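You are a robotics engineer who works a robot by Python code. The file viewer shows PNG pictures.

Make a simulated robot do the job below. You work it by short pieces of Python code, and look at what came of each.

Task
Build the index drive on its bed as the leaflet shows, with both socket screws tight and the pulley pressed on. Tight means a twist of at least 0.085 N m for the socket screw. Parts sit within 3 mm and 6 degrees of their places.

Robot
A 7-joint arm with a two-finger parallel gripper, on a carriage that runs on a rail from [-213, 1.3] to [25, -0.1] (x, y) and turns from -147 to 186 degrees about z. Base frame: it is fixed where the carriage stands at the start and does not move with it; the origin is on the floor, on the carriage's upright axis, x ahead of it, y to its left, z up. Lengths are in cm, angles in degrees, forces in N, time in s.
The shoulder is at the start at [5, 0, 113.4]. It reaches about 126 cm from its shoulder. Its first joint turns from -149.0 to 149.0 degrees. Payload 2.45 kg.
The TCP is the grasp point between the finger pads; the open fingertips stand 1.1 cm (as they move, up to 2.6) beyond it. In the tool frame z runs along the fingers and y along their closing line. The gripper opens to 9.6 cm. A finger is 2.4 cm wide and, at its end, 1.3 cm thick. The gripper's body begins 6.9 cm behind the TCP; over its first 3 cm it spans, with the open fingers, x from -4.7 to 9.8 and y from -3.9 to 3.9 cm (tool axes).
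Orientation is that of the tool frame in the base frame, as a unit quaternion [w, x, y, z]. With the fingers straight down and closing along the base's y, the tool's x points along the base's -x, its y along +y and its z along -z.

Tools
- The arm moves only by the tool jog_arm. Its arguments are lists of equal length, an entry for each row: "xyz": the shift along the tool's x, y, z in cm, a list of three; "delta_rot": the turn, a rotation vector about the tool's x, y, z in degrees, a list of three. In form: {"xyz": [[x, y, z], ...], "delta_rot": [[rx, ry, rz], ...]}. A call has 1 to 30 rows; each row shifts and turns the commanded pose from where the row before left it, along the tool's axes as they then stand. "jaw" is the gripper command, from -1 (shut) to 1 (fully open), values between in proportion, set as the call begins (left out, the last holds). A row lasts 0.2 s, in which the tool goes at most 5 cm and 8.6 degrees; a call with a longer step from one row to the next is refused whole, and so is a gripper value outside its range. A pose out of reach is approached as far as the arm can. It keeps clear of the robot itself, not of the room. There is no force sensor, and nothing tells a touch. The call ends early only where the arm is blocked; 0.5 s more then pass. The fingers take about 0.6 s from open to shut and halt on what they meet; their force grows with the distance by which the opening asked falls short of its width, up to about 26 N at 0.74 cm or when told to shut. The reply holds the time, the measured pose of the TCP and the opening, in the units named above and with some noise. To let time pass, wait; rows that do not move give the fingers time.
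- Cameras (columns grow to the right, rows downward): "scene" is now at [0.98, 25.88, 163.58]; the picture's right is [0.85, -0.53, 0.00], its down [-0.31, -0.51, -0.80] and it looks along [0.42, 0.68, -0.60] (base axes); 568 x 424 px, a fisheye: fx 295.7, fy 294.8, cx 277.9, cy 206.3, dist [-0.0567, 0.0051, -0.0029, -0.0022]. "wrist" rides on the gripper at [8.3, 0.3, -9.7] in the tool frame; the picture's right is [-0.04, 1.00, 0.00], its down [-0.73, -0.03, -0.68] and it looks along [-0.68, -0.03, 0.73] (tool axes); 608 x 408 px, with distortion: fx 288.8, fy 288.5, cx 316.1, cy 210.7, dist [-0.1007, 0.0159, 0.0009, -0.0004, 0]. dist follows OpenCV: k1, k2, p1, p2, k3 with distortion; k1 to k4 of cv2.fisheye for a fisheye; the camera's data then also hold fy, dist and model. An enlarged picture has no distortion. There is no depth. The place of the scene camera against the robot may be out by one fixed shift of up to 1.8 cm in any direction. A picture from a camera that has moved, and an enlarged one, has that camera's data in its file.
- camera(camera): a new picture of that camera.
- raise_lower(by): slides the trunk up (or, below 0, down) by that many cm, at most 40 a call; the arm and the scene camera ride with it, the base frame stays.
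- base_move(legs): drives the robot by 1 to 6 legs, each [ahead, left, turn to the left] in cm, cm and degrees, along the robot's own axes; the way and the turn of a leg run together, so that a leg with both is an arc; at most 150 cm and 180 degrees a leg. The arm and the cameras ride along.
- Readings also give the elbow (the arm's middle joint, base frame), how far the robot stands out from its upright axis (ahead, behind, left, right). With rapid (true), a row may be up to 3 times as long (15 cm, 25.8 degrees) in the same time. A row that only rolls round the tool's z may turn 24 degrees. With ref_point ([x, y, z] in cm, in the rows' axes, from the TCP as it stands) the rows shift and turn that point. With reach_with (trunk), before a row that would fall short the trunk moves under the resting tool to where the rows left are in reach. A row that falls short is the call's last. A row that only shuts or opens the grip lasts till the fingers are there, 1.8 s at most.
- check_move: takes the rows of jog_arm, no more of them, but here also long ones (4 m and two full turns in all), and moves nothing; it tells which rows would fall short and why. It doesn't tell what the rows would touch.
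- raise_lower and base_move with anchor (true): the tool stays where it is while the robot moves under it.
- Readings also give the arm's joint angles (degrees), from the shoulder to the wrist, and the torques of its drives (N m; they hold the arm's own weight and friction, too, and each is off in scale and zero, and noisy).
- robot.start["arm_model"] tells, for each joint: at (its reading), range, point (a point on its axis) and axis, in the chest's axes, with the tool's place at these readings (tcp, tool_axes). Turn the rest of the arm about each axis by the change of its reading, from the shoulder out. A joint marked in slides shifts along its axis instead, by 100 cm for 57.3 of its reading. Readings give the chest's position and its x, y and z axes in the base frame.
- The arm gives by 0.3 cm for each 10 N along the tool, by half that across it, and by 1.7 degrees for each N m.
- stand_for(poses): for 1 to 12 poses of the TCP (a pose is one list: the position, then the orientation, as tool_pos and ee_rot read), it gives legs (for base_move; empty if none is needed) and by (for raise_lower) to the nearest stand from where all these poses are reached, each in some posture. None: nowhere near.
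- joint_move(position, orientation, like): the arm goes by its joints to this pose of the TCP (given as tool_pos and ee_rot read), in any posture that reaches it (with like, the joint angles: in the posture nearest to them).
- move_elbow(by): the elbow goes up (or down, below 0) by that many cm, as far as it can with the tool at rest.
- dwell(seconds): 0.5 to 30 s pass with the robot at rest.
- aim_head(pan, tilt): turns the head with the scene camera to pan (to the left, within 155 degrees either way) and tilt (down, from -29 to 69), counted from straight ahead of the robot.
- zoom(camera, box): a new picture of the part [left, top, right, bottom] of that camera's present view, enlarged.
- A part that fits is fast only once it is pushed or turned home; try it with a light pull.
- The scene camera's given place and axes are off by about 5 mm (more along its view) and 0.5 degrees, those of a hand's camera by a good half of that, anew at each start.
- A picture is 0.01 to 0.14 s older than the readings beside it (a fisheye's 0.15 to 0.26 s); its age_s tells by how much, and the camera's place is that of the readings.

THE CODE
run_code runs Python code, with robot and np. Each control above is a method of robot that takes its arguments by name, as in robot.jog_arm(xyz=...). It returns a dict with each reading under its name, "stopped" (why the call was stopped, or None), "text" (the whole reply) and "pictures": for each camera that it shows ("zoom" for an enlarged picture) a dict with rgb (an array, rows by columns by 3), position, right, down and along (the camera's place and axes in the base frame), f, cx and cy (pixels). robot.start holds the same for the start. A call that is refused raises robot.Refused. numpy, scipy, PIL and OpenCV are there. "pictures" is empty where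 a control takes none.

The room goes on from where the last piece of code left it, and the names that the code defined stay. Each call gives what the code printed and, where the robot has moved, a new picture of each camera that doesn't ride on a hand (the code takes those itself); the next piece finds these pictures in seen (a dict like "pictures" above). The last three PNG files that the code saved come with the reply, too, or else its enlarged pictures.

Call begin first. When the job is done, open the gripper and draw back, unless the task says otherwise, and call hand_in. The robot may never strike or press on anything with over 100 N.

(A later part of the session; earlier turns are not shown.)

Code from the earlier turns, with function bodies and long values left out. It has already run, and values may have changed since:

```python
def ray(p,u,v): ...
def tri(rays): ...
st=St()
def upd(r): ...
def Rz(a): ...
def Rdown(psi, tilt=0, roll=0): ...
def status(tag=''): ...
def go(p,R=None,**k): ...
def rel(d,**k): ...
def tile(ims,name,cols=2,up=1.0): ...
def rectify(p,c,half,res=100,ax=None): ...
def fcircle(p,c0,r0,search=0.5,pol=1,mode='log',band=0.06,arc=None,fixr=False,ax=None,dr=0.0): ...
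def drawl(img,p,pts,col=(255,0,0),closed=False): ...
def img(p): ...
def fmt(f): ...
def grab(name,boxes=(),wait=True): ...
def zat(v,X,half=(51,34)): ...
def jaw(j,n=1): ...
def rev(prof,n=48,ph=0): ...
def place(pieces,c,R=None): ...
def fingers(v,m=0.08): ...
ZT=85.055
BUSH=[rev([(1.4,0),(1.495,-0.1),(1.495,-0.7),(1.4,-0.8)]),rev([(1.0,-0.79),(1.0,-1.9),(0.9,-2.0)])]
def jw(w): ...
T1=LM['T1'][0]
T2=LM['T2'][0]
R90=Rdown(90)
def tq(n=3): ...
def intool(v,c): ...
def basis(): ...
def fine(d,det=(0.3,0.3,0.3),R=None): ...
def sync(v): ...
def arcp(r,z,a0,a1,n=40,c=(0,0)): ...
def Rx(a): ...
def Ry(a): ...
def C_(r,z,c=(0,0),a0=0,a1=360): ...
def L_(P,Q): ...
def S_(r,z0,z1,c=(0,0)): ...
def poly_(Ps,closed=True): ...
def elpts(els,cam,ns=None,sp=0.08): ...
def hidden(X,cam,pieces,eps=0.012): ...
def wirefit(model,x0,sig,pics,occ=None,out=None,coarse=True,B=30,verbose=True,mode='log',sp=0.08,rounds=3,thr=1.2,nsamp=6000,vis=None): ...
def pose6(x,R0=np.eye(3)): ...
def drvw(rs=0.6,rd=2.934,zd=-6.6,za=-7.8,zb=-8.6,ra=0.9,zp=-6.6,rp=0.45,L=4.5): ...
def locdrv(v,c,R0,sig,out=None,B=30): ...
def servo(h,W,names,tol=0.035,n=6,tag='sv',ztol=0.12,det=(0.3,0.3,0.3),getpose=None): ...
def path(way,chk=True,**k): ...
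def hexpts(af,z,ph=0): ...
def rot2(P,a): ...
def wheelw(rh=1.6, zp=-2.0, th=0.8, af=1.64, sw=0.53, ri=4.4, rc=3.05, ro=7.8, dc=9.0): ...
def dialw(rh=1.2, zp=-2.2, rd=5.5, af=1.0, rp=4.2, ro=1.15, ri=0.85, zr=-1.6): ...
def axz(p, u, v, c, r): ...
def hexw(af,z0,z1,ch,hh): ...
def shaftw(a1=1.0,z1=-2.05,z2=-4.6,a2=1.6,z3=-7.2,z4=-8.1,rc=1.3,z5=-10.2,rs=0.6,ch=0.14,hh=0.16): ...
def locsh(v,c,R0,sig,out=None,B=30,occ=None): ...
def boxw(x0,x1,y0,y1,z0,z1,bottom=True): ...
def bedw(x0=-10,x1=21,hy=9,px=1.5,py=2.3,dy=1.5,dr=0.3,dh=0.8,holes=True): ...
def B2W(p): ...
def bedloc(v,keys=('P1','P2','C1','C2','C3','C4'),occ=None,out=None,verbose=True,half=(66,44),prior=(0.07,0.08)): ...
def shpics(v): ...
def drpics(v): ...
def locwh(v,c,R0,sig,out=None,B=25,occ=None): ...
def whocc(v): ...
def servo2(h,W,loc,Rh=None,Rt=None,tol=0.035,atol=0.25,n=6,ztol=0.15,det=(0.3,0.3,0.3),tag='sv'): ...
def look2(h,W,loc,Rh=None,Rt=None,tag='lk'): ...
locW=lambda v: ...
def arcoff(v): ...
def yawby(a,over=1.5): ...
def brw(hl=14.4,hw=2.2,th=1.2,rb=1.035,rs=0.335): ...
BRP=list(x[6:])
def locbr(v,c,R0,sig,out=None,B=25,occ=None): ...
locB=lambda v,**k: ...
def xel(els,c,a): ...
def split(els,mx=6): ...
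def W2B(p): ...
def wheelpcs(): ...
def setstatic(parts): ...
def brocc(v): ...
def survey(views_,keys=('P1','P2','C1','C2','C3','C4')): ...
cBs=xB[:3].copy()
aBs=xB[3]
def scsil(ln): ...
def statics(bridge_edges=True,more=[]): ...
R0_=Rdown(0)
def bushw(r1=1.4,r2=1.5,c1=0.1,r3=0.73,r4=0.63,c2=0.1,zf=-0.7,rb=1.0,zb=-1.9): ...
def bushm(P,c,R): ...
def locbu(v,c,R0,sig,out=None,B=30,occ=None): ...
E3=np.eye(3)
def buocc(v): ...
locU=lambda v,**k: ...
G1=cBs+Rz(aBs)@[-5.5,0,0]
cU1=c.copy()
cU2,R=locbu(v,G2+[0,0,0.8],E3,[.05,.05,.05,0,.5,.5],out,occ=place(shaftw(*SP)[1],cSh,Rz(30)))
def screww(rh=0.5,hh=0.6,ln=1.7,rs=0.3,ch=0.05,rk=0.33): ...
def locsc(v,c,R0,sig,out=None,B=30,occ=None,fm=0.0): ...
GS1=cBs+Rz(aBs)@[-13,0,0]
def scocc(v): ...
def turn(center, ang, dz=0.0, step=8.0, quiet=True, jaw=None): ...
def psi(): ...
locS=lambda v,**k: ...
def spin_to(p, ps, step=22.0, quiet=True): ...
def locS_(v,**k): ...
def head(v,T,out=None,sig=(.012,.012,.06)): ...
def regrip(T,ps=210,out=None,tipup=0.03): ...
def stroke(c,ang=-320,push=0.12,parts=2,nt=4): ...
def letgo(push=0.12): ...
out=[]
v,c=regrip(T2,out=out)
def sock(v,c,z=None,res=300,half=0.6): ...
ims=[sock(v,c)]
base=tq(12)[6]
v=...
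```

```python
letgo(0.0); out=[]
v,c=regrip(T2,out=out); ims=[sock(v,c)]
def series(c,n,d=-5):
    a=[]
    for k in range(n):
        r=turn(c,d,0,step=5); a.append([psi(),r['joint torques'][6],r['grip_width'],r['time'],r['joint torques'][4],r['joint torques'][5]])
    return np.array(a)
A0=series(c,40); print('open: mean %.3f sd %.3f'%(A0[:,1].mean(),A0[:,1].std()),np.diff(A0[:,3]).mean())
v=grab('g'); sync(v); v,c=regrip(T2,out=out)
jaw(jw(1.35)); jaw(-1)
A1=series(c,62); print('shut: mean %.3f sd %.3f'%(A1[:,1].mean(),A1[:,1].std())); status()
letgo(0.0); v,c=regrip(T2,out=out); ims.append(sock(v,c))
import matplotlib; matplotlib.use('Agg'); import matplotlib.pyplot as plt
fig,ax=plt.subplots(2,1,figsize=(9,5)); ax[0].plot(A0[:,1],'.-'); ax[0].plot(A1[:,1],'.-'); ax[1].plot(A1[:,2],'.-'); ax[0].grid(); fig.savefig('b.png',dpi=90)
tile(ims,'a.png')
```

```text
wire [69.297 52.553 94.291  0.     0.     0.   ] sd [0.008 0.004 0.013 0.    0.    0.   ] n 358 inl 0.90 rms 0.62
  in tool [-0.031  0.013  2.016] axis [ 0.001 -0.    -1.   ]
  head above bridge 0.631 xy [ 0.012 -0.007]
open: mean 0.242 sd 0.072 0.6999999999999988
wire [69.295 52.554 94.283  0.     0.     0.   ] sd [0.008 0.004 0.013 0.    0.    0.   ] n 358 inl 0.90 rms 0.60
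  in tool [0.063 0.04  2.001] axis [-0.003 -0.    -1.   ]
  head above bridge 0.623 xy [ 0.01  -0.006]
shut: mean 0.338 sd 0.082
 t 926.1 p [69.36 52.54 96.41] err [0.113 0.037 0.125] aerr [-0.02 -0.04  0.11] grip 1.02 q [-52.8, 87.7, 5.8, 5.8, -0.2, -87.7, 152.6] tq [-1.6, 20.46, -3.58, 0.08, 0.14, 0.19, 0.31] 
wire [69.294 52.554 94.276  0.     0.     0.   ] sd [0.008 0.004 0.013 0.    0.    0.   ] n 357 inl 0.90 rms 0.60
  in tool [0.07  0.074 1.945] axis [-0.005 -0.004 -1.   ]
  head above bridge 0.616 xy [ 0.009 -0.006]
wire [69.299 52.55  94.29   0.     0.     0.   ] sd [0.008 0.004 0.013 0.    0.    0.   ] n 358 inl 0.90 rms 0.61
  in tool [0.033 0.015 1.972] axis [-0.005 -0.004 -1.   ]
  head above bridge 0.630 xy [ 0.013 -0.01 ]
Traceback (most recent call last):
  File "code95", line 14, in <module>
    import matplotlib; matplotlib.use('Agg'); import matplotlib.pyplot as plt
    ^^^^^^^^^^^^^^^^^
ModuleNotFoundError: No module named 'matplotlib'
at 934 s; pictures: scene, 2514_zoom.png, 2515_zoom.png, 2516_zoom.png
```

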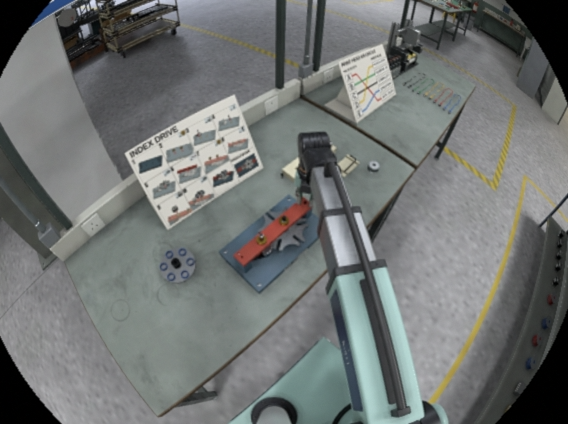

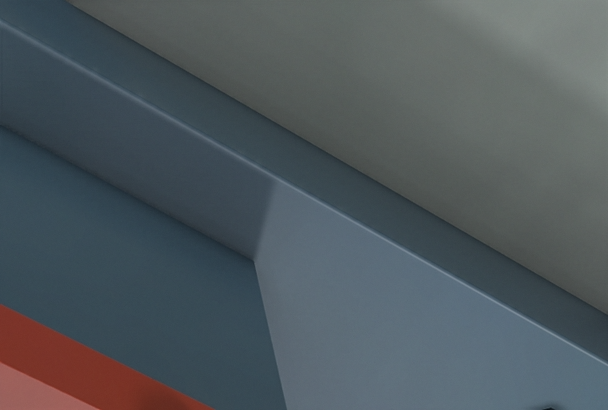

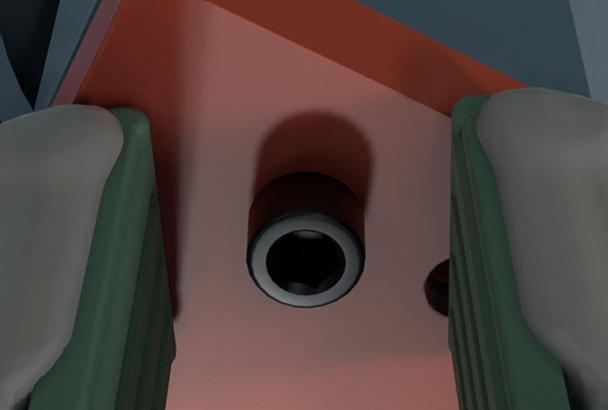

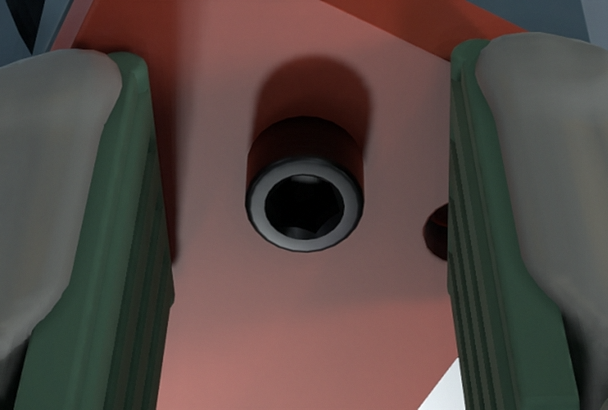

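```python
for k in range(12):
    s=A1[k::12]; print(k,'psi',s[0,0].round(0),'tq',(s[:,1]-0.242).round(2),'mean %.3f'%(s[:,1].mean()-0.242),'grip',s[:,2])
tile(ims,'a.png')
```

```text
0 psi -155.0 tq [0.11 0.06 0.19 0.1  0.2  0.17] mean 0.136 grip [0.96 0.96 0.93 0.93 0.96 0.93]
1 psi -160.0 tq [0.05 0.07 0.08 0.22 0.14 0.07] mean 0.103 grip [0.96 0.99 1.   0.99 1.   1.02]
2 psi -165.0 tq [0.05 0.08 0.15 0.08 0.22] mean 0.114 grip [0.96 0.99 1.   0.99 1.  ]
3 psi -170.0 tq [ 0.06  0.15 -0.01  0.07  0.12] mean 0.076 grip [0.96 0.99 1.   0.99 1.  ]
4 psi -175.0 tq [0.11 0.04 0.06 0.01 0.01] mean 0.044 grip [0.96 0.94 0.95 0.94 0.95]
5 psi -180.0 tq [ 0.13  0.09  0.11 -0.02 -0.05] mean 0.050 grip [0.96 0.94 0.95 0.94 0.95]
6 psi 175.0 tq [-0.09  0.02 -0.   -0.    0.03] mean -0.010 grip [0.91 0.93 0.89 0.92 0.9 ]
7 psi 170.0 tq [-0.03  0.1  -0.1  -0.    0.01] mean -0.006 grip [0.88 0.89 0.89 0.89 0.86]
8 psi 165.0 tq [0.19 0.04 0.16 0.13 0.07] mean 0.116 grip [0.88 0.89 0.89 0.89 0.86]
9 psi 160.0 tq [0.18 0.17 0.2  0.17 0.15] mean 0.172 grip [0.89 0.93 0.93 0.94 0.86]
10 psi 155.0 tq [0.21 0.25 0.14 0.2  0.18] mean 0.194 grip [0.89 0.93 0.93 0.94 0.92]
11 psi 151.0 tq [0.14 0.14 0.07 0.25 0.19] mean 0.156 grip [0.96 0.93 0.93 0.96 0.93]
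at 934 s; pictures: a.png
```

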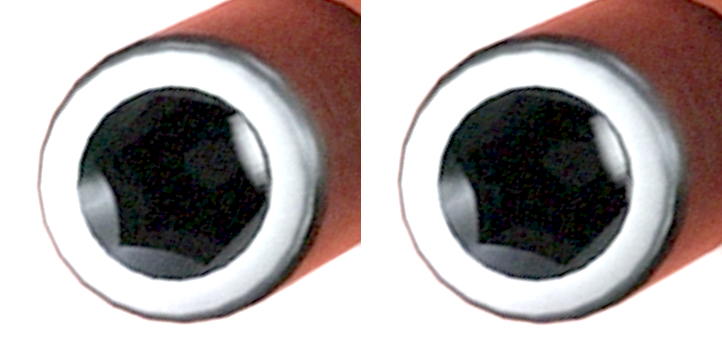

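```python
head2=st.head.copy()
rel((0,0,2),step=0.5,quiet=True); rel((0,0,4),quiet=True)
v=grab('g'); sync(v)
spin_to(st.cp.copy(),0)
cs2=np.array([76.85,69.6,87.463])
path([((cs2[0]-0.4,cs2[1],100),R0_),((cs2[0]-0.4,cs2[1],91.5),R0_)],jaw=jw(2.2),step=2)
v=grab('g'); bedloc(v,['C4',(21,6,0),(21,9,0)]); sync(v); out=[]; c,R=locsc(v,cs2,E3,[.08,.08,.02,0,0,0],out)
zb=zat(v,(78,69.6,87),(90,60)); im=img(zb)
for x_ in (78.2,): drawl(im,zb,[(x_,64,87.55),(x_,70.9,87.55),(x_,70.9,85.055),(x_,64,85.055)])
tile(out+[im,v['full']],'a.png')
```

```text
t 943.6 p [76.56 69.73 91.56] err [0.11 0.13 0.06] aerr [-0.34  0.    0.23] grip 2.17 q [-55.9, 84.9, 11.1, 11.1, -0.3, -85.1, 55.8] tq [-1.58, 27.71, -5.0, -1.92, 0.03, 0.28, 0.29] 
bedloc ['C4', (21, 6, 0), (21, 9, 0)] vs read [ 0.037 -0.01   0.016  0.003  0.004 -0.01 ] vs cmd [0.06  0.07  0.049] [-0.33 -0.07  0.23] sd [0.017 0.038 0.058] inl 1.00
wire [76.818 69.573 87.481  0.     0.     0.   ] sd [0.009 0.001 0.016 0.    0.    0.   ] n 462 inl 0.90 rms 0.71
  in tool [-0.303 -0.074  4.07 ] axis [-0.001 -0.006 -1.   ]
at 944 s; pictures: scene, a.png
```

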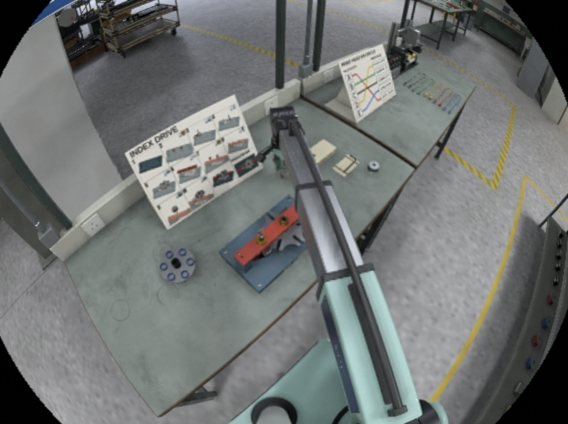

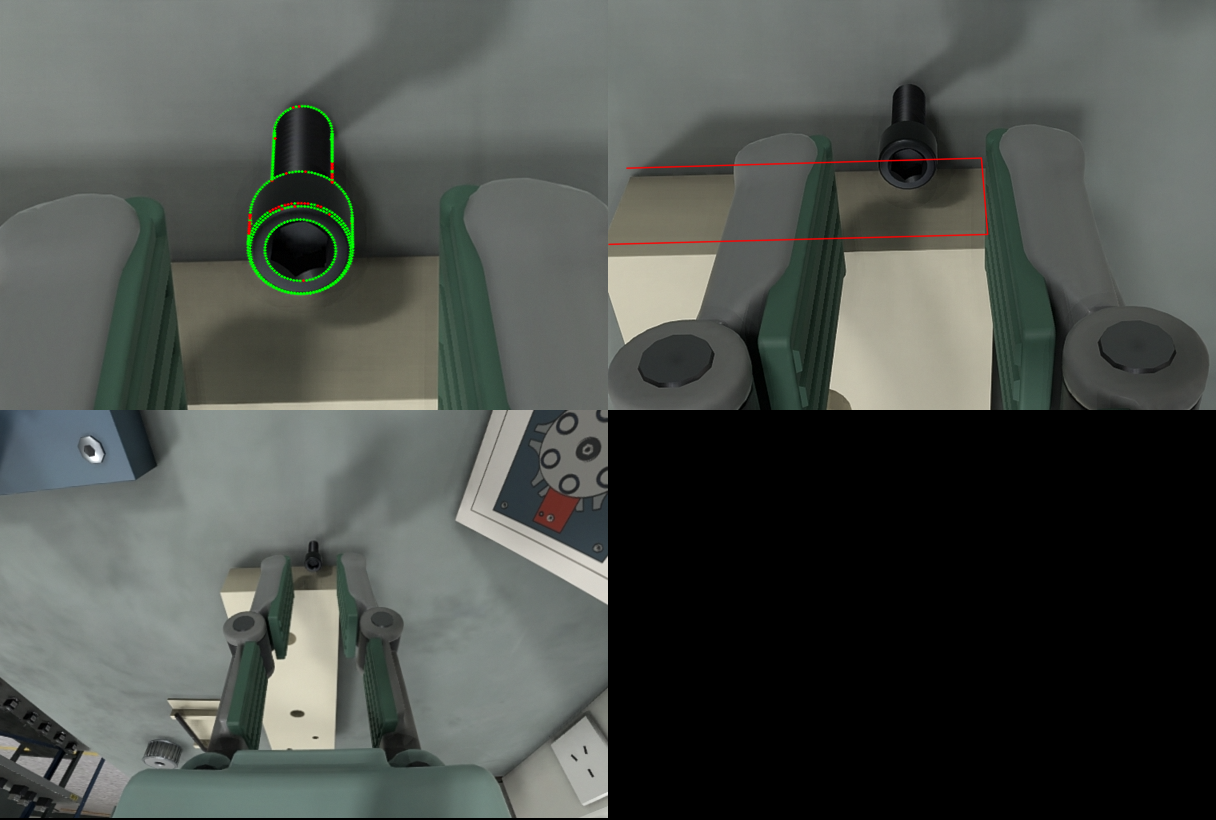

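```python
hs=np.array([-0.2,0.018,1.93]); cs2=c.copy(); cs2[2]=87.463
go(cs2-R0_@hs,R0_,step=0.25)
for i in range(5):
    v=grab('g'); sync(v); out=[]; c,R=locsc(v,cs2,E3,[.08,.08,.03,0,0,0],out)
    e=v['tR']@(intool(v,c)-hs); et_=intool(v,c)-hs
    if abs(et_[1])<0.045 and abs(et_[0])<0.1 and abs(et_[2])<0.09: break
    fine(np.sign(e)*np.maximum(np.abs(e)*0.55,np.abs(e)-0.035),det=(-0.12,0.12,0.3))
print(jaw(jw(1.35)),jaw(-1))
v=grab('g'); c,R=locsc(v,c,E3,[.06,.06,.02,0,1,1],out); hS1=intool(v,c); RhS=v['tR'].T@R
rel((0,0,3),step=0.3,quiet=True)
v=grab('g'); c,R=locsc(v,v['tp']+v['tR']@hS1,v['tR']@RhS,[.04,.04,.04,0,1,1],out); sync(v)
tile(out,'a.png')
```

```text
t 946.2 p [76.68 69.58 89.33] err [ 0.062  0.025 -0.063] aerr [ 0.34  0.   -0.34] grip 2.17 q [-55.7, 83.5, 11.1, 11.1, 0.1, -83.1, 56.0] tq [-1.34, 27.8, -6.36, -1.51, 0.1, 0.25, 0.27] 
wire [76.791 69.54  87.474  0.     0.     0.   ] sd [0.011 0.001 0.015 0.    0.    0.   ] n 468 inl 0.89 rms 0.70
  in tool [-0.156  0.045  1.845] axis [-0.002  0.007 -1.   ]
1.36 0.96
wire [76.793 69.499 87.481  0.     1.343 -0.171] sd [0.011 0.002 0.015 0.    0.073 0.133] n 433 inl 0.84 rms 0.66
  in tool [-0.152  0.01   1.847] axis [ 0.001 -0.017 -1.   ]
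wire [76.776 69.576 90.439  0.    -0.01   0.018] sd [0.013 0.002 0.018 0.    0.071 0.138] n 433 inl 0.85 rms 0.63
  in tool [-0.161  0.011  1.858] axis [ 0.001 -0.016 -1.   ]
at 951 s; pictures: scene, a.png
```

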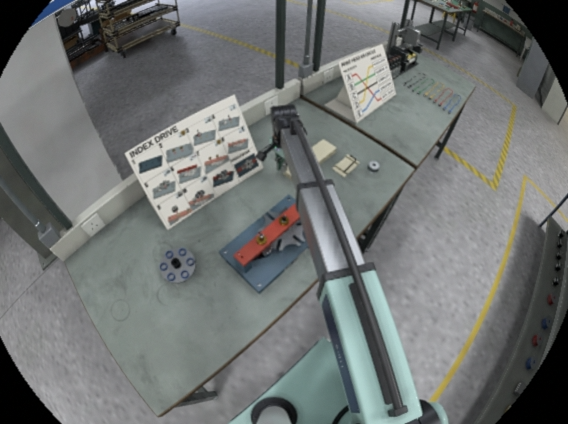

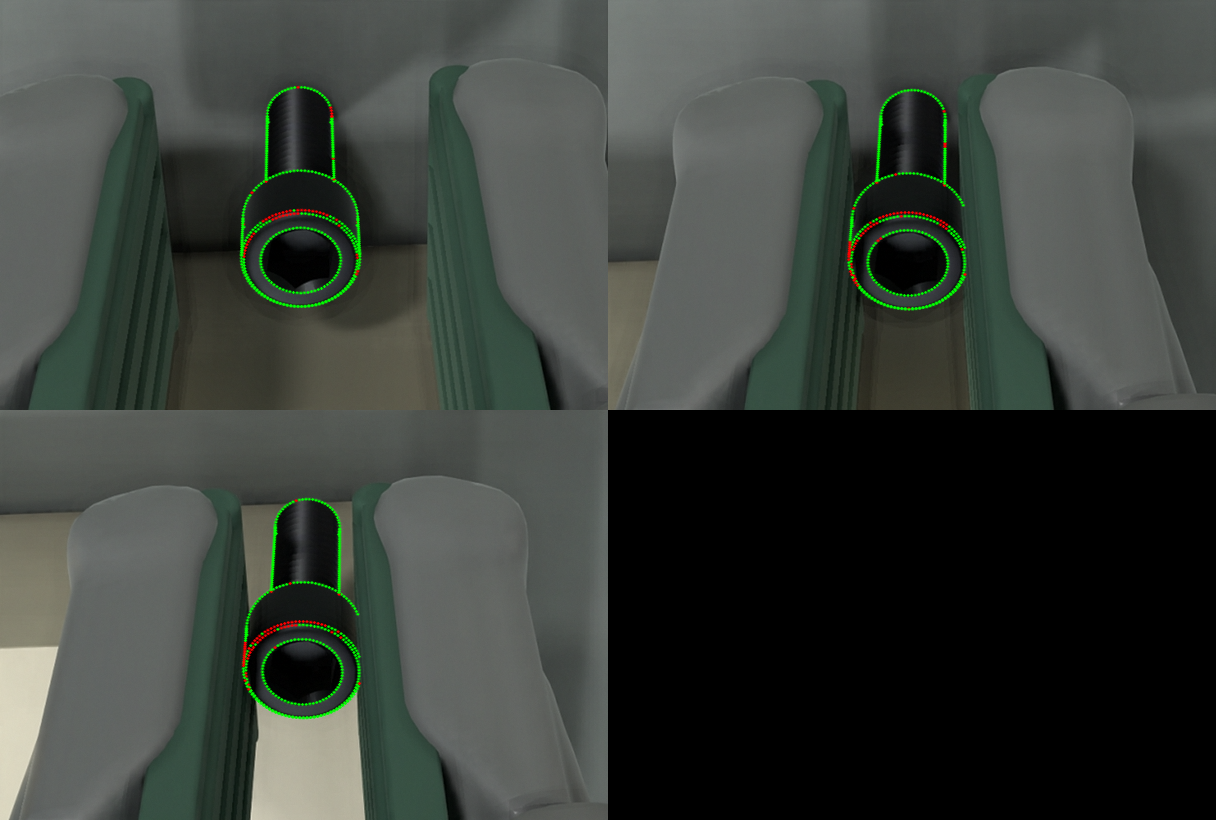

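```python
hS1=(hS1+intool(v,c))/2; RhS=v['tR'].T@R; hTip=hS1+RhS@np.array([0,0,-2.4])
Rw=RhS.T
rel((0,0,11),step=2.5,quiet=True)
path([((43.3,60,103.5),Rw),(GS1+[0,0,4.5]-Rw@hTip,Rw),(GS1+[0,0,1.3]-Rw@hTip,Rw)],step=2.5)
statics(False,more=[(([],BUSH),cU1,0),(([],BUSH),cU2,0)])
v=grab('g'); o2=[]; bedloc(v,[(-8.5,0,4),'C1','C3',(2,9,0),(2,-9,0)],occ=scocc,out=o2,half=(56,40)); sync(v)
zb=[zat(v,GS1,(51,34)),zat(v,G1+[2,0,0],(66,44))]; out=[]
xB=wirefit(lambda x:(*brw(*BRP),*pose6(x)),[*cBs,aBs,0,0],[.03,.03,.01,.1,0,0],zb,occ=[fingers(v,0.05)+scocc(v)+place(BUSH,cU1)+place(BUSH,cU2)]*2,out=out,B=12)
print('hole - T1',(xB[:3]+Rz(xB[3])@[-13,0,0])-T1,'old',GS1-T1)
c,R=locsc(v,v['tp']+v['tR']@hS1,v['tR']@RhS,[.04,.04,.02,0,1,1],out)
tile(out+[v['full']],'a.png')
```

```text
t 957.1 p [43.22 52.55 99.16] err [ 0.06  -0.124 -0.063] aerr [-0.09 -0.06  0.07] grip 0.96 q [-75.3, 90.2, 2.6, 2.6, -0.4, -91.3, 75.6] tq [-1.4, 18.1, -2.14, 1.63, 0.1, 0.2, 0.26] 
bedloc [(-8.5, 0, 4), 'C1', 'C3', (2, 9, 0), (2, -9, 0)] vs read [-0.034 -0.026  0.011  0.011 -0.013 -0.017] vs cmd [ 0.011 -0.211 -0.046] [-0.1  -0.12  0.12] sd [0.006 0.005 0.005] inl 0.96
wire [56.306 52.602 93.662 -0.259  0.     0.   ] sd [0.004 0.004 0.008 0.021 0.    0.   ] n 234 inl 1.00 rms 0.49
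hole - T1 [ 0.02  -0.038  1.208] old [ 0.029 -0.045  1.216]
wire [43.342 52.452 97.302  0.    -1.106  0.163] sd [0.011 0.002 0.014 0.    0.07  0.125] n 427 inl 0.84 rms 0.60
  in tool [-0.168  0.022  1.874] axis [-0.002  0.003 -1.   ]
at 958 s; pictures: scene, a.png
```

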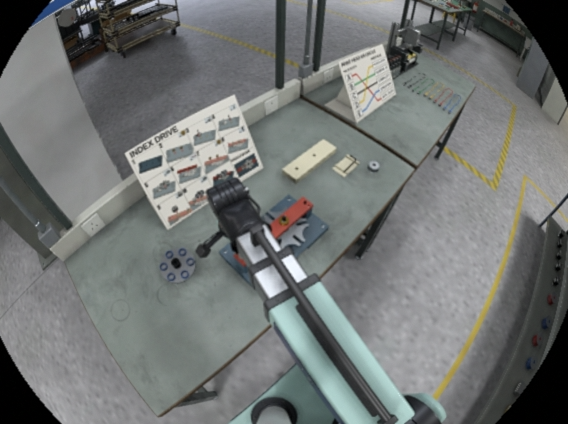

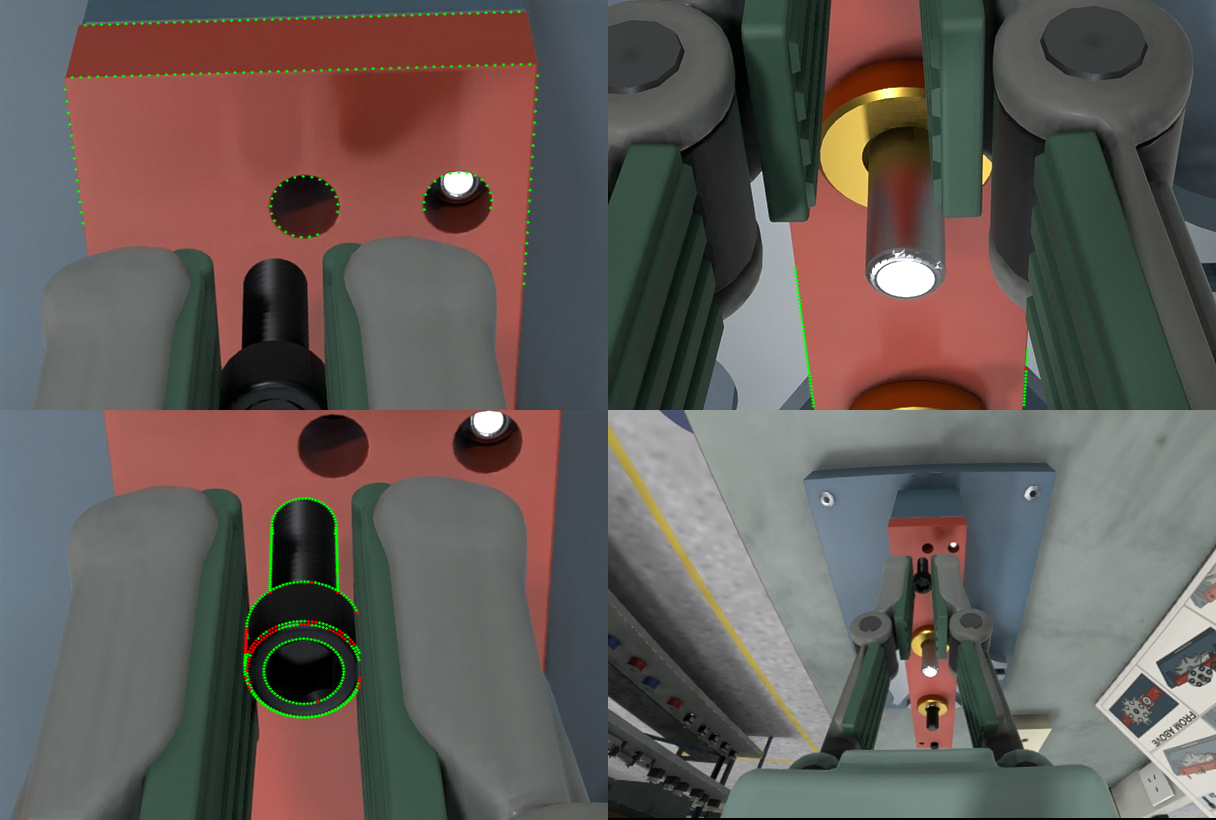

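```python
cBs=xB[:3].copy(); cBs[2]=93.662; aBs=-0.27; cBs[1]=52.60; GS1=np.array([T1[0]+0.02,T1[1]-0.038,93.662]); cBs=GS1+Rz(aBs)@[13,0,0]
statics(more=[(([],BUSH),cU1,0),(([],BUSH),cU2,0)]); brocc_=place(brw(*BRP)[1],cBs,Rz(aBs))
hS1=intool(v,c)*[1,1,1]; hS1[0]=-0.162; hS1[2]=1.865; RhS=v['tR'].T@R; hTip=hS1+RhS@np.array([0,0,-2.4])
KS=[(-8,0,6.0),'C1','C3']
locS=lambda v,**k: bedloc(v,keys=KS,occ=scocc,**{'verbose':False,'half':(56,40),**k})
tgt=GS1+[-0.006,0.012,0]
v,e,ea=servo2(hTip,tgt+[0,0,0.3],locS,RhS,E3,tol=0.03,atol=(0.6,0.6,5),det=(0.25,0.25,0.3),n=8)
z0=zat(v,GS1+[0,0,0.5]); print(tq())
assert np.linalg.norm(e[:2])<0.05
rel((0,0,-0.75),step=0.1,quiet=True); print(tq()); v,e,ea=look2(hTip,GS1-[0,0,1.2],locS,RhS,E3)
assert abs(v['tp'][2]-v['cp'][2])<0.14
rel((0,0,e[2]-0.22),step=0.1,quiet=True); print(tq()); v,e,ea=look2(hTip,GS1-[0,0,1.2],locS,RhS,E3)
out=[]; c,R=locsc(v,v['tp']+v['tR']@hS1,v['tR']@RhS,[.04,.04,.02,0,1,0],out,occ=brocc_); print(c-T1)
tile([z0]+out,'a.png',up=1.2)
```

```text
servo err [-0.039  0.268 -0.951] ang [ 1.22 -0.09 -0.12] sd [0.006 0.005 0.007]
 servo err [-0.039 -0.019 -0.035] ang [ 0.44 -0.14 -0.11] sd [0.005 0.005 0.006]
 servo err [ 0.037 -0.014 -0.072] ang [-0.27 -0.14 -0.11] sd [0.005 0.005 0.006]
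 servo err [-0.013 -0.026 -0.001] ang [ 0.09  0.2  -0.1 ] sd [0.005 0.005 0.006]
[-1.04  17.78  -2.533  0.44   0.11   0.187  0.123]
[-1.567 18.2   -2.6    0.873  0.13   0.213  0.2  ]
 target - part [-0.004 -0.026 -0.773] ang [ 0.08  0.22 -0.1 ] actual-cmd [-0.004 -0.013  0.022] tq [-0.71, 18.54, -3.82, 0.44, 0.23, 0.29, 0.3] grip 0.96
[-1.33  16.35  -3.19   0.74  -0.06   0.18   0.233]
 target - part [ 0.036 -0.038  0.062] ang [ 0.14  0.26 -0.06] actual-cmd [-0.047  0.003  0.18 ] tq [-0.5, 15.72, -3.76, 0.38, -0.01, 0.21, 0.24] grip 0.96
wire [43.256 52.701 94.797  0.     0.806  0.   ] sd [0.011 0.002 0.015 0.    0.425 0.   ] n 316 inl 0.78 rms 0.69
  in tool [-0.158  0.019  1.868] axis [-0.002 -0.011 -1.   ]
[-0.03   0.002  2.343]
at 975 s; pictures: scene, a.png
```

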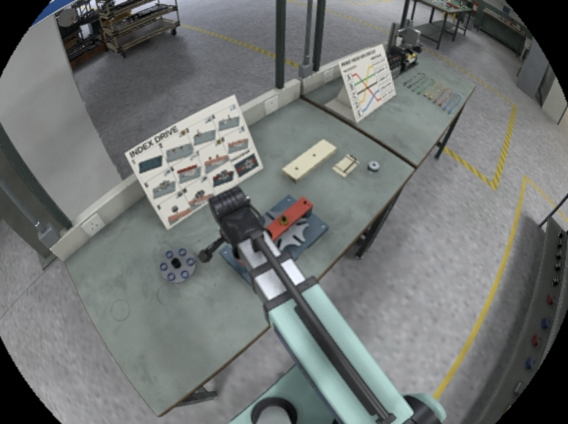

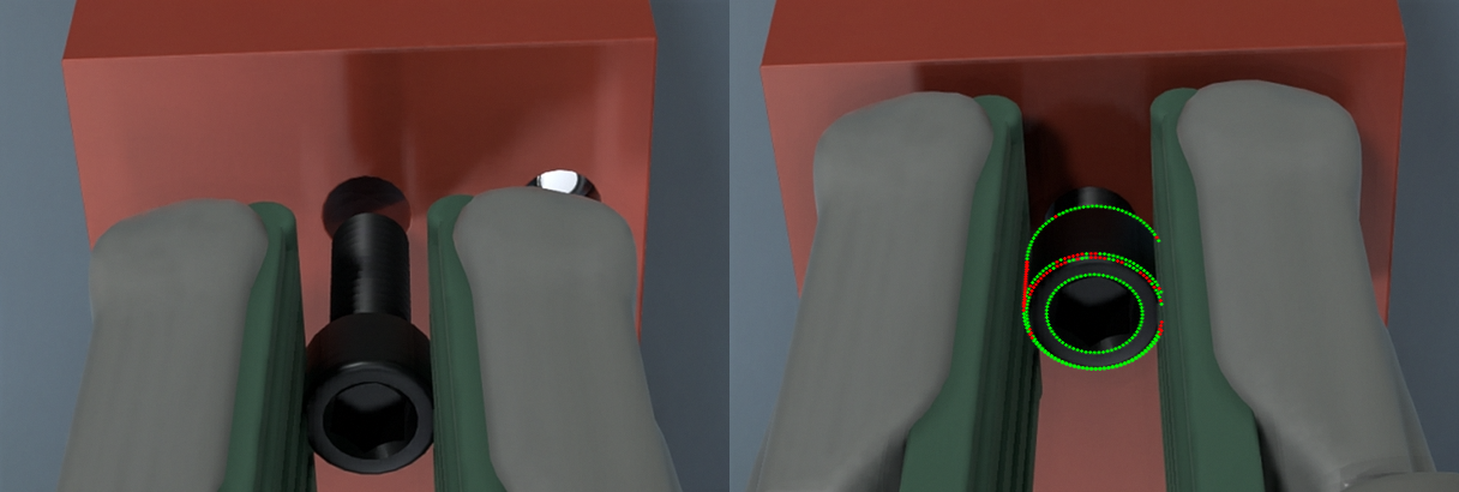

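```python
cen=st.cp+st.cR@hS1
turn(cen,-85,-0.02); status()
st.head=np.array([T1[0],T1[1],94.77]); letgo(0.2)
KS2=[(-6.5,0.5,6.0),'C1','C3',(-3,-9,0)]
out=[]; v,c=regrip(T1,230,out=out); print(v['sd'][:3])
print(np.round(stroke(c,push=0.15,nt=2),2)); letgo(0.15)
v,c=regrip(T1,230,out=out)
tile([out[-1],v['full']],'a.png')
```

```text
t 977.9 p [43.32 53.03 96.7 ] err [0.055 0.159 0.236] aerr [0.05 0.01 0.15] grip 0.96 q [-75.2, 87.5, 2.6, 2.6, -0.2, -87.6, 160.4] tq [-1.37, 16.54, -3.0, 0.57, 0.22, 0.16, 0.35] 
wire [43.294 52.699 94.769  0.     0.     0.   ] sd [0.006 0.007 0.013 0.    0.    0.   ] n 358 inl 0.91 rms 0.61
  in tool [-0.055 -0.031  2.014] axis [ 0.001 -0.002 -1.   ]
  head above bridge 1.109 xy [0.008 0.   ]
wire [43.286 52.7   94.75   0.     0.     0.   ] sd [0.006 0.007 0.013 0.    0.    0.   ] n 358 inl 0.90 rms 0.62
  in tool [ 0.062 -0.006  1.971] axis [ 0.002 -0.    -1.   ]
  head above bridge 1.090 xy [-0.     0.002]
[0.007 0.003 0.006]
   psi 70 err [ 0.008 -0.034  0.284] tq [-0.185 17.995  1.175  5.025 -0.13   1.14   0.155] grip 1.01
   psi -90 err [0.028 0.046 0.278] tq [-0.785 16.945 -0.975  2.145 -0.21   0.735  0.22 ] grip 0.97
[0.2  0.16 0.22]
wire [43.294 52.701 94.688  0.     0.     0.   ] sd [0.006 0.007 0.013 0.    0.    0.   ] n 358 inl 0.89 rms 0.62
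  in tool [ 0.061 -0.019  2.   ] axis [-0.001 -0.001 -1.   ]
  head above bridge 1.028 xy [0.008 0.003]
at 1006 s; pictures: scene, a.png
```

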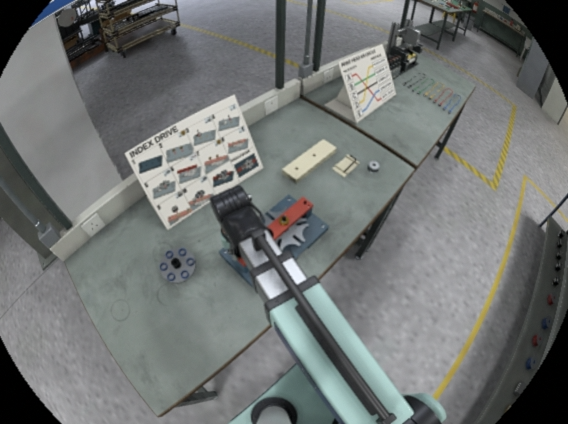

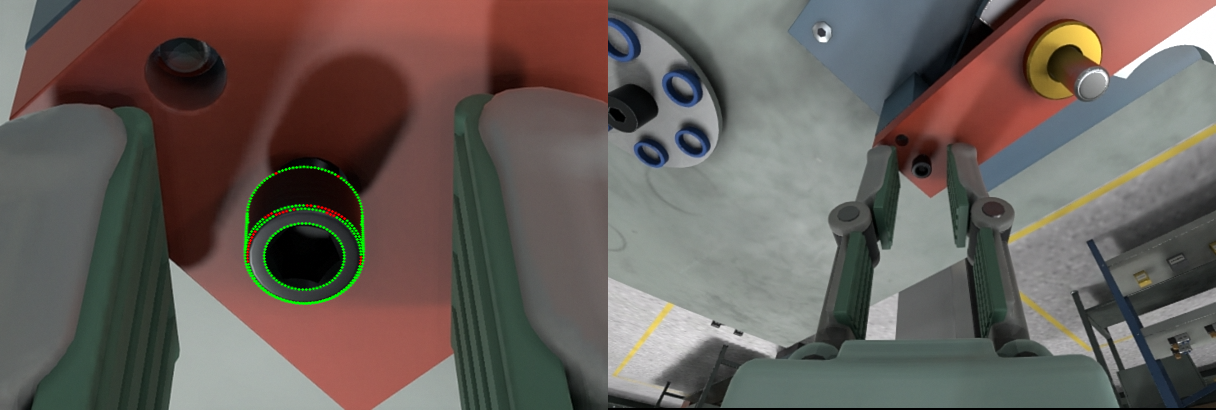

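```python
for k in range(4):
    pu=0.12 if st.head[2]-93.66>0.8 else 0.05
    print(np.round(stroke(c,push=pu,nt=2),2)); letgo(pu); out=[]
    v,c=regrip(T1,230,out=out)
tile([out[-1],sock(v,c)],'a.png')
```

```text
psi 70 err [ 0.066 -0.013  0.016] tq [-0.075 18.235 -1.035  1.84  -0.38   0.55   0.22 ] grip 0.95
   psi -90 err [-0.055 -0.003  0.12 ] tq [ 0.03  17.815 -4.205 -0.925 -0.6    0.13   0.215] grip 0.89
[0.24 0.22 0.22]
wire [43.282 52.704 94.581  0.     0.     0.   ] sd [0.006 0.007 0.013 0.    0.    0.   ] n 358 inl 0.91 rms 0.63
  in tool [0.085 0.043 2.024] axis [ 0.001 -0.    -1.   ]
  head above bridge 0.921 xy [-0.004  0.006]
   psi 70 err [ 0.058 -0.052  0.24 ] tq [-0.095 18.225 -2.43   1.22  -0.57   0.585  0.185] grip 0.89
   psi -90 err [0.089 0.063 0.144] tq [-1.36  17.895 -3.465  0.485  0.11   0.15   0.215] grip 0.89
[0.22 0.18 0.22]
wire [43.294 52.704 94.504  0.     0.     0.   ] sd [0.006 0.007 0.013 0.    0.    0.   ] n 358 inl 0.90 rms 0.61
  in tool [0.001 0.059 2.14 ] axis [-0.001  0.    -1.   ]
  head above bridge 0.844 xy [0.008 0.005]
wire [43.289 52.704 94.479  0.     0.     0.   ] sd [0.006 0.007 0.013 0.    0.    0.   ] n 358 inl 0.90 rms 0.63
  in tool [-0.007  0.064  2.078] axis [-0.     0.002 -1.   ]
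  head above bridge 0.819 xy [0.003 0.005]
   psi 70 err [-0.06   0.086  0.118] tq [-0.135 16.125 -4.505 -0.385 -0.4    0.105  0.205] grip 0.89
   psi -90 err [0.048 0.04  0.122] tq [-1.485 18.145 -3.515  0.385  0.08   0.13   0.21 ] grip 0.89
[0.2  0.2  0.21]
wire [43.293 52.702 94.416  0.     0.     0.   ] sd [0.006 0.007 0.013 0.    0.    0.   ] n 358 inl 0.87 rms 0.62
  in tool [0.082 0.097 2.021] axis [-0.    -0.001 -1.   ]
  head above bridge 0.756 xy [0.007 0.003]
wire [43.291 52.704 94.406  0.     0.     0.   ] sd [0.006 0.007 0.013 0.    0.    0.   ] n 358 inl 0.89 rms 0.63
  in tool [-0.033  0.001  2.026] axis [ 0.002  0.002 -1.   ]
  head above bridge 0.746 xy [0.005 0.005]
   psi 70 err [-0.015  0.085 -0.018] tq [-1.73  16.405 -3.025 -0.07   0.205  0.245  0.225] grip 0.91
   psi -90 err [-0.017  0.047 -0.003] tq [-1.29  18.22  -4.52  -0.63   0.085  0.225  0.23 ] grip 0.91
[0.2  0.22 0.23]
wire [43.293 52.706 94.338  0.     0.     0.   ] sd [0.006 0.007 0.013 0.    0.    0.   ] n 358 inl 0.91 rms 0.62
  in tool [0.028 0.079 2.13 ] axis [-0.004 -0.004 -1.   ]
  head above bridge 0.678 xy [0.007 0.007]
wire [43.293 52.704 94.317  0.     0.     0.   ] sd [0.006 0.007 0.013 0.    0.    0.   ] n 358 inl 0.89 rms 0.62
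  in tool [0.045 0.029 2.04 ] axis [-0.003 -0.003 -1.   ]
  head above bridge 0.657 xy [0.007 0.006]
at 1093 s; pictures: scene, a.png
```

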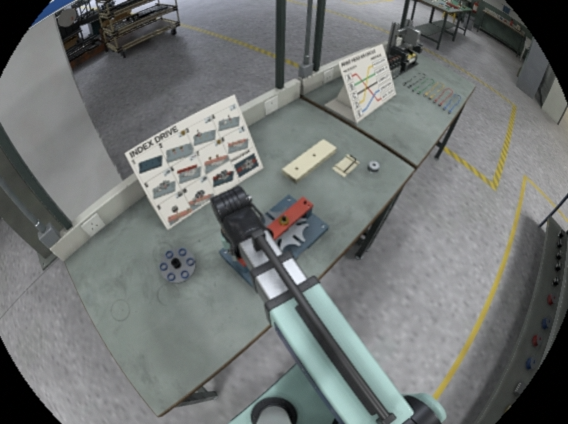

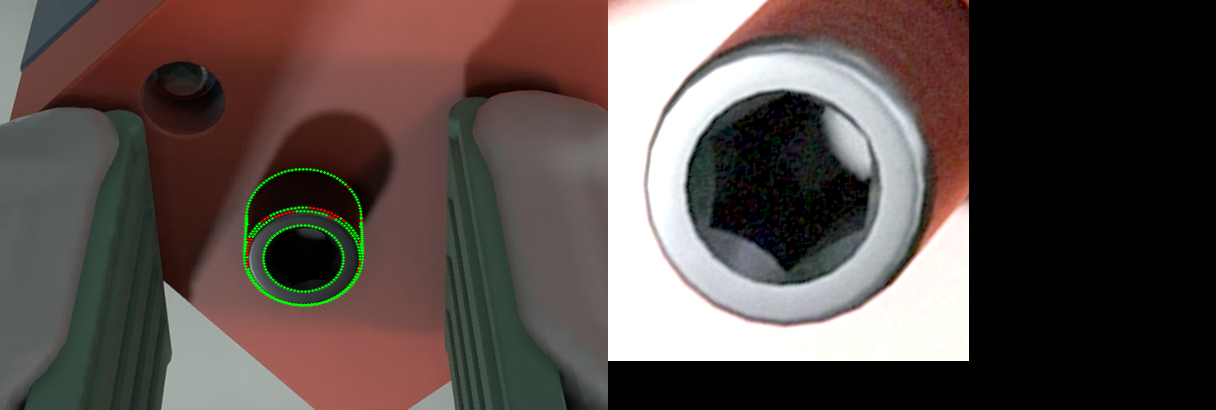

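```python
jaw(jw(1.35)); jaw(-1)
B1_=series(c,62); print('tq',(B1_[:,1]-0.242).round(2)); print('grip',B1_[:,2]); status()
letgo(0.0); v,c=regrip(T1,230,out=out); ims=[sock(v,c)]
jaw(jw(1.35)); jaw(-1)
B2_=series(c,60); status()
for k in range(12):
    s=B2_[k::12]; print(k,'tq',(s[:,1]-0.242).round(2),'mean %.3f'%(s[:,1].mean()-0.242),'grip',s[:,2])
letgo(0.0); v,c=regrip(T1,230,out=out); ims.append(sock(v,c))
tile(ims,'a.png')
```

```text
tq [ 0.02  0.04 -0.01  0.05 -0.02  0.09 -0.    0.06  0.07 -0.    0.01  0.05 -0.03  0.09 -0.05 -0.01 -0.06 -0.03  0.11  0.02  0.02 -0.13  0.07 -0.05  0.06 -0.02
  0.04 -0.04  0.01  0.11  0.05 -0.    0.03  0.09 -0.    0.11  0.08  0.1   0.13  0.09  0.02  0.12  0.07  0.16  0.18  0.15  0.2   0.1   0.15  0.1  -0.    0.02
 -0.02  0.04  0.08  0.01  0.2   0.13  0.12  0.21  0.2   0.1 ]
grip [0.93 0.93 0.93 0.93 0.93 0.93 0.9  0.9  0.9  0.9  0.9  0.9  0.9  0.9  0.9  0.9  0.81 0.91 0.84 0.89 0.89 0.89 0.89 0.89 0.89 0.89 0.89 0.89 0.89 0.89 0.89
 0.89 0.89 0.89 0.89 0.89 0.89 0.89 0.89 0.89 0.89 0.89 0.89 0.89 0.9  0.9  0.96 0.96 1.03 1.03 1.03 0.96 0.96 0.92 0.89 0.89 0.89 0.91 0.95 0.95 1.   1.  ]
 t 1138.0 p [43.33 52.84 96.48] err [0.053 0.178 0.123] aerr [-0.13  0.01  0.31] grip 1.0 q [-75.0, 87.2, 2.6, 2.6, 0.0, -87.6, 154.9] tq [-1.12, 17.86, -4.03, -0.06, 0.04, 0.11, 0.34] 
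wire [43.293 52.699 94.279  0.     0.     0.   ] sd [0.006 0.007 0.013 0.    0.    0.   ] n 358 inl 0.91 rms 0.63
  in tool [0.055 0.023 2.031] axis [ 0.003 -0.006 -1.   ]
  head above bridge 0.619 xy [0.007 0.001]
 t 1187.4 p [43.48 52.64 96.33] err [0.177 0.001 0.02 ] aerr [-0.27  0.09  0.55] grip 0.94 q [-74.9, 87.2, 2.5, 2.5, 0.2, -87.5, 144.5] tq [0.01, 18.06, -1.41, 2.29, -0.24, 0.75, 0.39] 
0 tq [0.06 0.14 0.1  0.15 0.07] mean 0.102 grip [0.99 0.96 0.99 0.97 0.96]
1 tq [ 0.22 -0.03  0.24 -0.05  0.06] mean 0.086 grip [0.99 0.99 0.98 1.   0.99]
2 tq [0.12 0.1  0.05 0.08 0.05] mean 0.078 grip [0.99 0.99 0.98 1.   0.99]
3 tq [-0.03  0.03  0.01 -0.03  0.11] mean 0.016 grip [0.99 0.99 0.98 1.   0.99]
4 tq [-0.06  0.01  0.06  0.08  0.06] mean 0.028 grip [0.99 0.97 0.96 0.97 0.97]
5 tq [ 0.06 -0.01 -0.05 -0.02 -0.12] mean -0.030 grip [0.92 0.97 0.96 0.97 0.97]
6 tq [-0.16  0.02  0.08 -0.08 -0.06] mean -0.042 grip [0.92 0.9  0.92 0.95 0.94]
7 tq [ 0.1  -0.   -0.12 -0.06 -0.04] mean -0.026 grip [0.89 0.86 0.88 0.87 0.88]
8 tq [0.13 0.1  0.16 0.03 0.05] mean 0.092 grip [0.89 0.86 0.88 0.83 0.88]
9 tq [0.25 0.05 0.21 0.27 0.13] mean 0.180 grip [0.92 0.92 0.88 0.91 0.88]
10 tq [0.2  0.13 0.18 0.22 0.13] mean 0.170 grip [0.92 0.92 0.92 0.92 0.93]
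11 tq [ 0.01  0.09 -0.    0.18  0.15] mean 0.084 grip [0.96 0.99 0.97 0.96 0.94]
wire [43.291 52.701 94.28   0.     0.     0.   ] sd [0.006 0.007 0.013 0.    0.    0.   ] n 358 inl 0.90 rms 0.62
  in tool [ 0.062 -0.007  2.012] axis [-0.002  0.003 -1.   ]
  head above bridge 0.620 xy [0.005 0.002]
at 1194 s; pictures: scene, a.png
```

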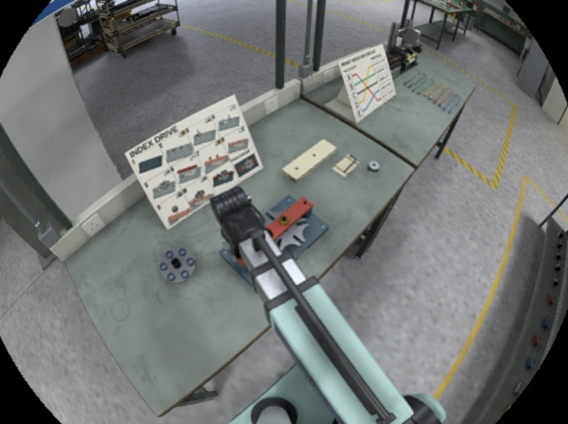

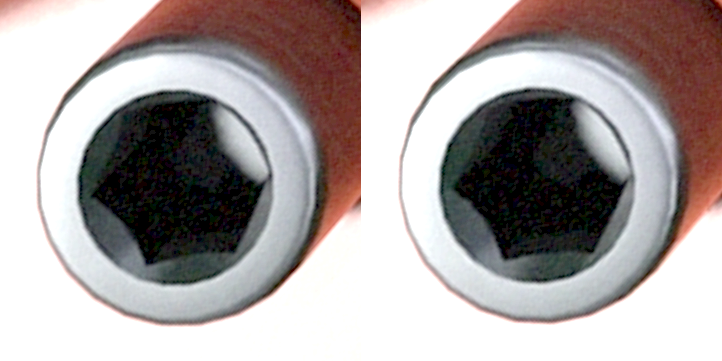

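```python
head1=st.head.copy()
rel((0,0,2),step=0.5,quiet=True); rel((0,0,5),quiet=True)
v=grab('g'); sync(v); spin_to(st.cp.copy(),90)
path([((75,50,104),R90),((106.1,42,98),R90)],jaw=jw(7))
va=grab('pa'); sync(va); za=zat(va,(106.15,47.7,86.8),(60,50))
path([((102,47.7,97),Rdown(0))])
vb=grab('pb'); sync(vb); zb=zat(vb,(106.15,47.7,86.8),(60,50))
tile([za,zb],'a.png',up=1.2)
```

```text
t 1202.7 p [106.3   42.32  97.92] err [ 0.2   0.32 -0.08] aerr [ 0.32  0.16 -0.08] grip 6.97 q [-28.6, 89.2, 12.0, 12.0, 0.4, -89.2, -61.2] tq [-1.25, 28.0, -3.38, 0.44, 0.04, 0.3, 0.21] 
 t 1206.2 p [102.07  47.7   97.12] err [0.07 0.   0.12] aerr [-0.23 -0.11  0.23] grip 6.97 q [-33.3, 88.7, 11.8, 11.8, -0.2, -88.7, 33.1] tq [-1.03, 29.32, -2.17, 0.47, 0.15, 0.14, 0.16]
at 1207 s; pictures: scene, a.png
```

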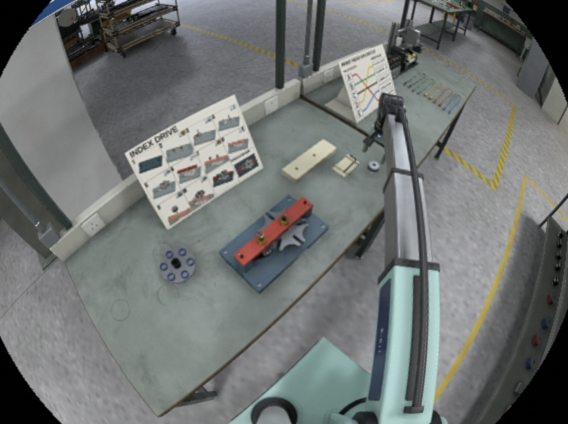

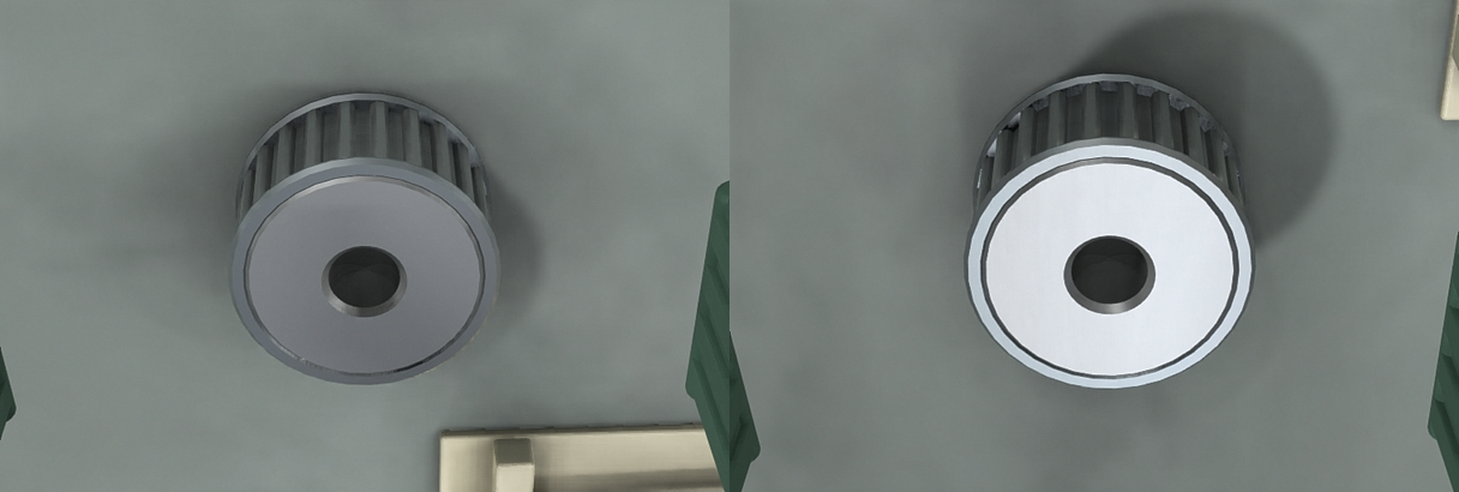

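```python
X,e=tri([ray(za,364/1.2,282/1.2),ray(zb,1109/1.2-608,275/1.2)]); print(X,e)
def pulw(ro=2.3,h=2.6,r1=2.2,r2=1.97,r3=0.73,r4=0.62,c2=0.11):
    els=[C_(r1,0),C_(ro,-0.1),C_(r2,0),C_(r3,0),C_(r4,-c2),C_(ro,-h+0.1)]
    return els,[rev([(ro,-c2-0.011),(ro,-h+0.1)])]
f=fcircle(zb,X,2.25,search=0.1,pol=-1,dr=0.1); print(fmt(f)); f=fcircle(zb,X,0.72,search=0.1,pol=1,dr=0.05); print(fmt(f))
out=[]
x=wirefit(lambda x:(*pulw(*x[6:]),*pose6(x)),[*X,0,0,0,2.3,X[2]-ZT,2.22,1.95,0.73,0.62,0.11],[.03,.03,.03,0,0,0,.04,.05,.04,.04,.02,.02,.02],[za,zb],out=out,B=12,sp=0.06); PUP=list(x[6:]); cP=x[:3].copy()
tile(out,'a.png',up=1.2)
```

```text
[106.181  47.922  87.494] [0.021767950914440688, 0.021767950914437104]
c [106.193  47.939  87.494] r 2.268 rms 0.0038 inl 1.00 con 27.7
c [106.21   47.939  87.494] r 0.732 rms 0.0039 inl 1.00 con 33.6
wire [106.201  47.926  87.474   0.      0.      0.      2.333   2.4     2.27    1.988   0.731   0.637   0.138] sd [0.003 0.002 0.004 0.    0.    0.    0.003 0.013 0.003 0.003 0.004 0.004 0.008] n 1119 inl 0.86 rms 0.72
at 1207 s; pictures: a.png
```

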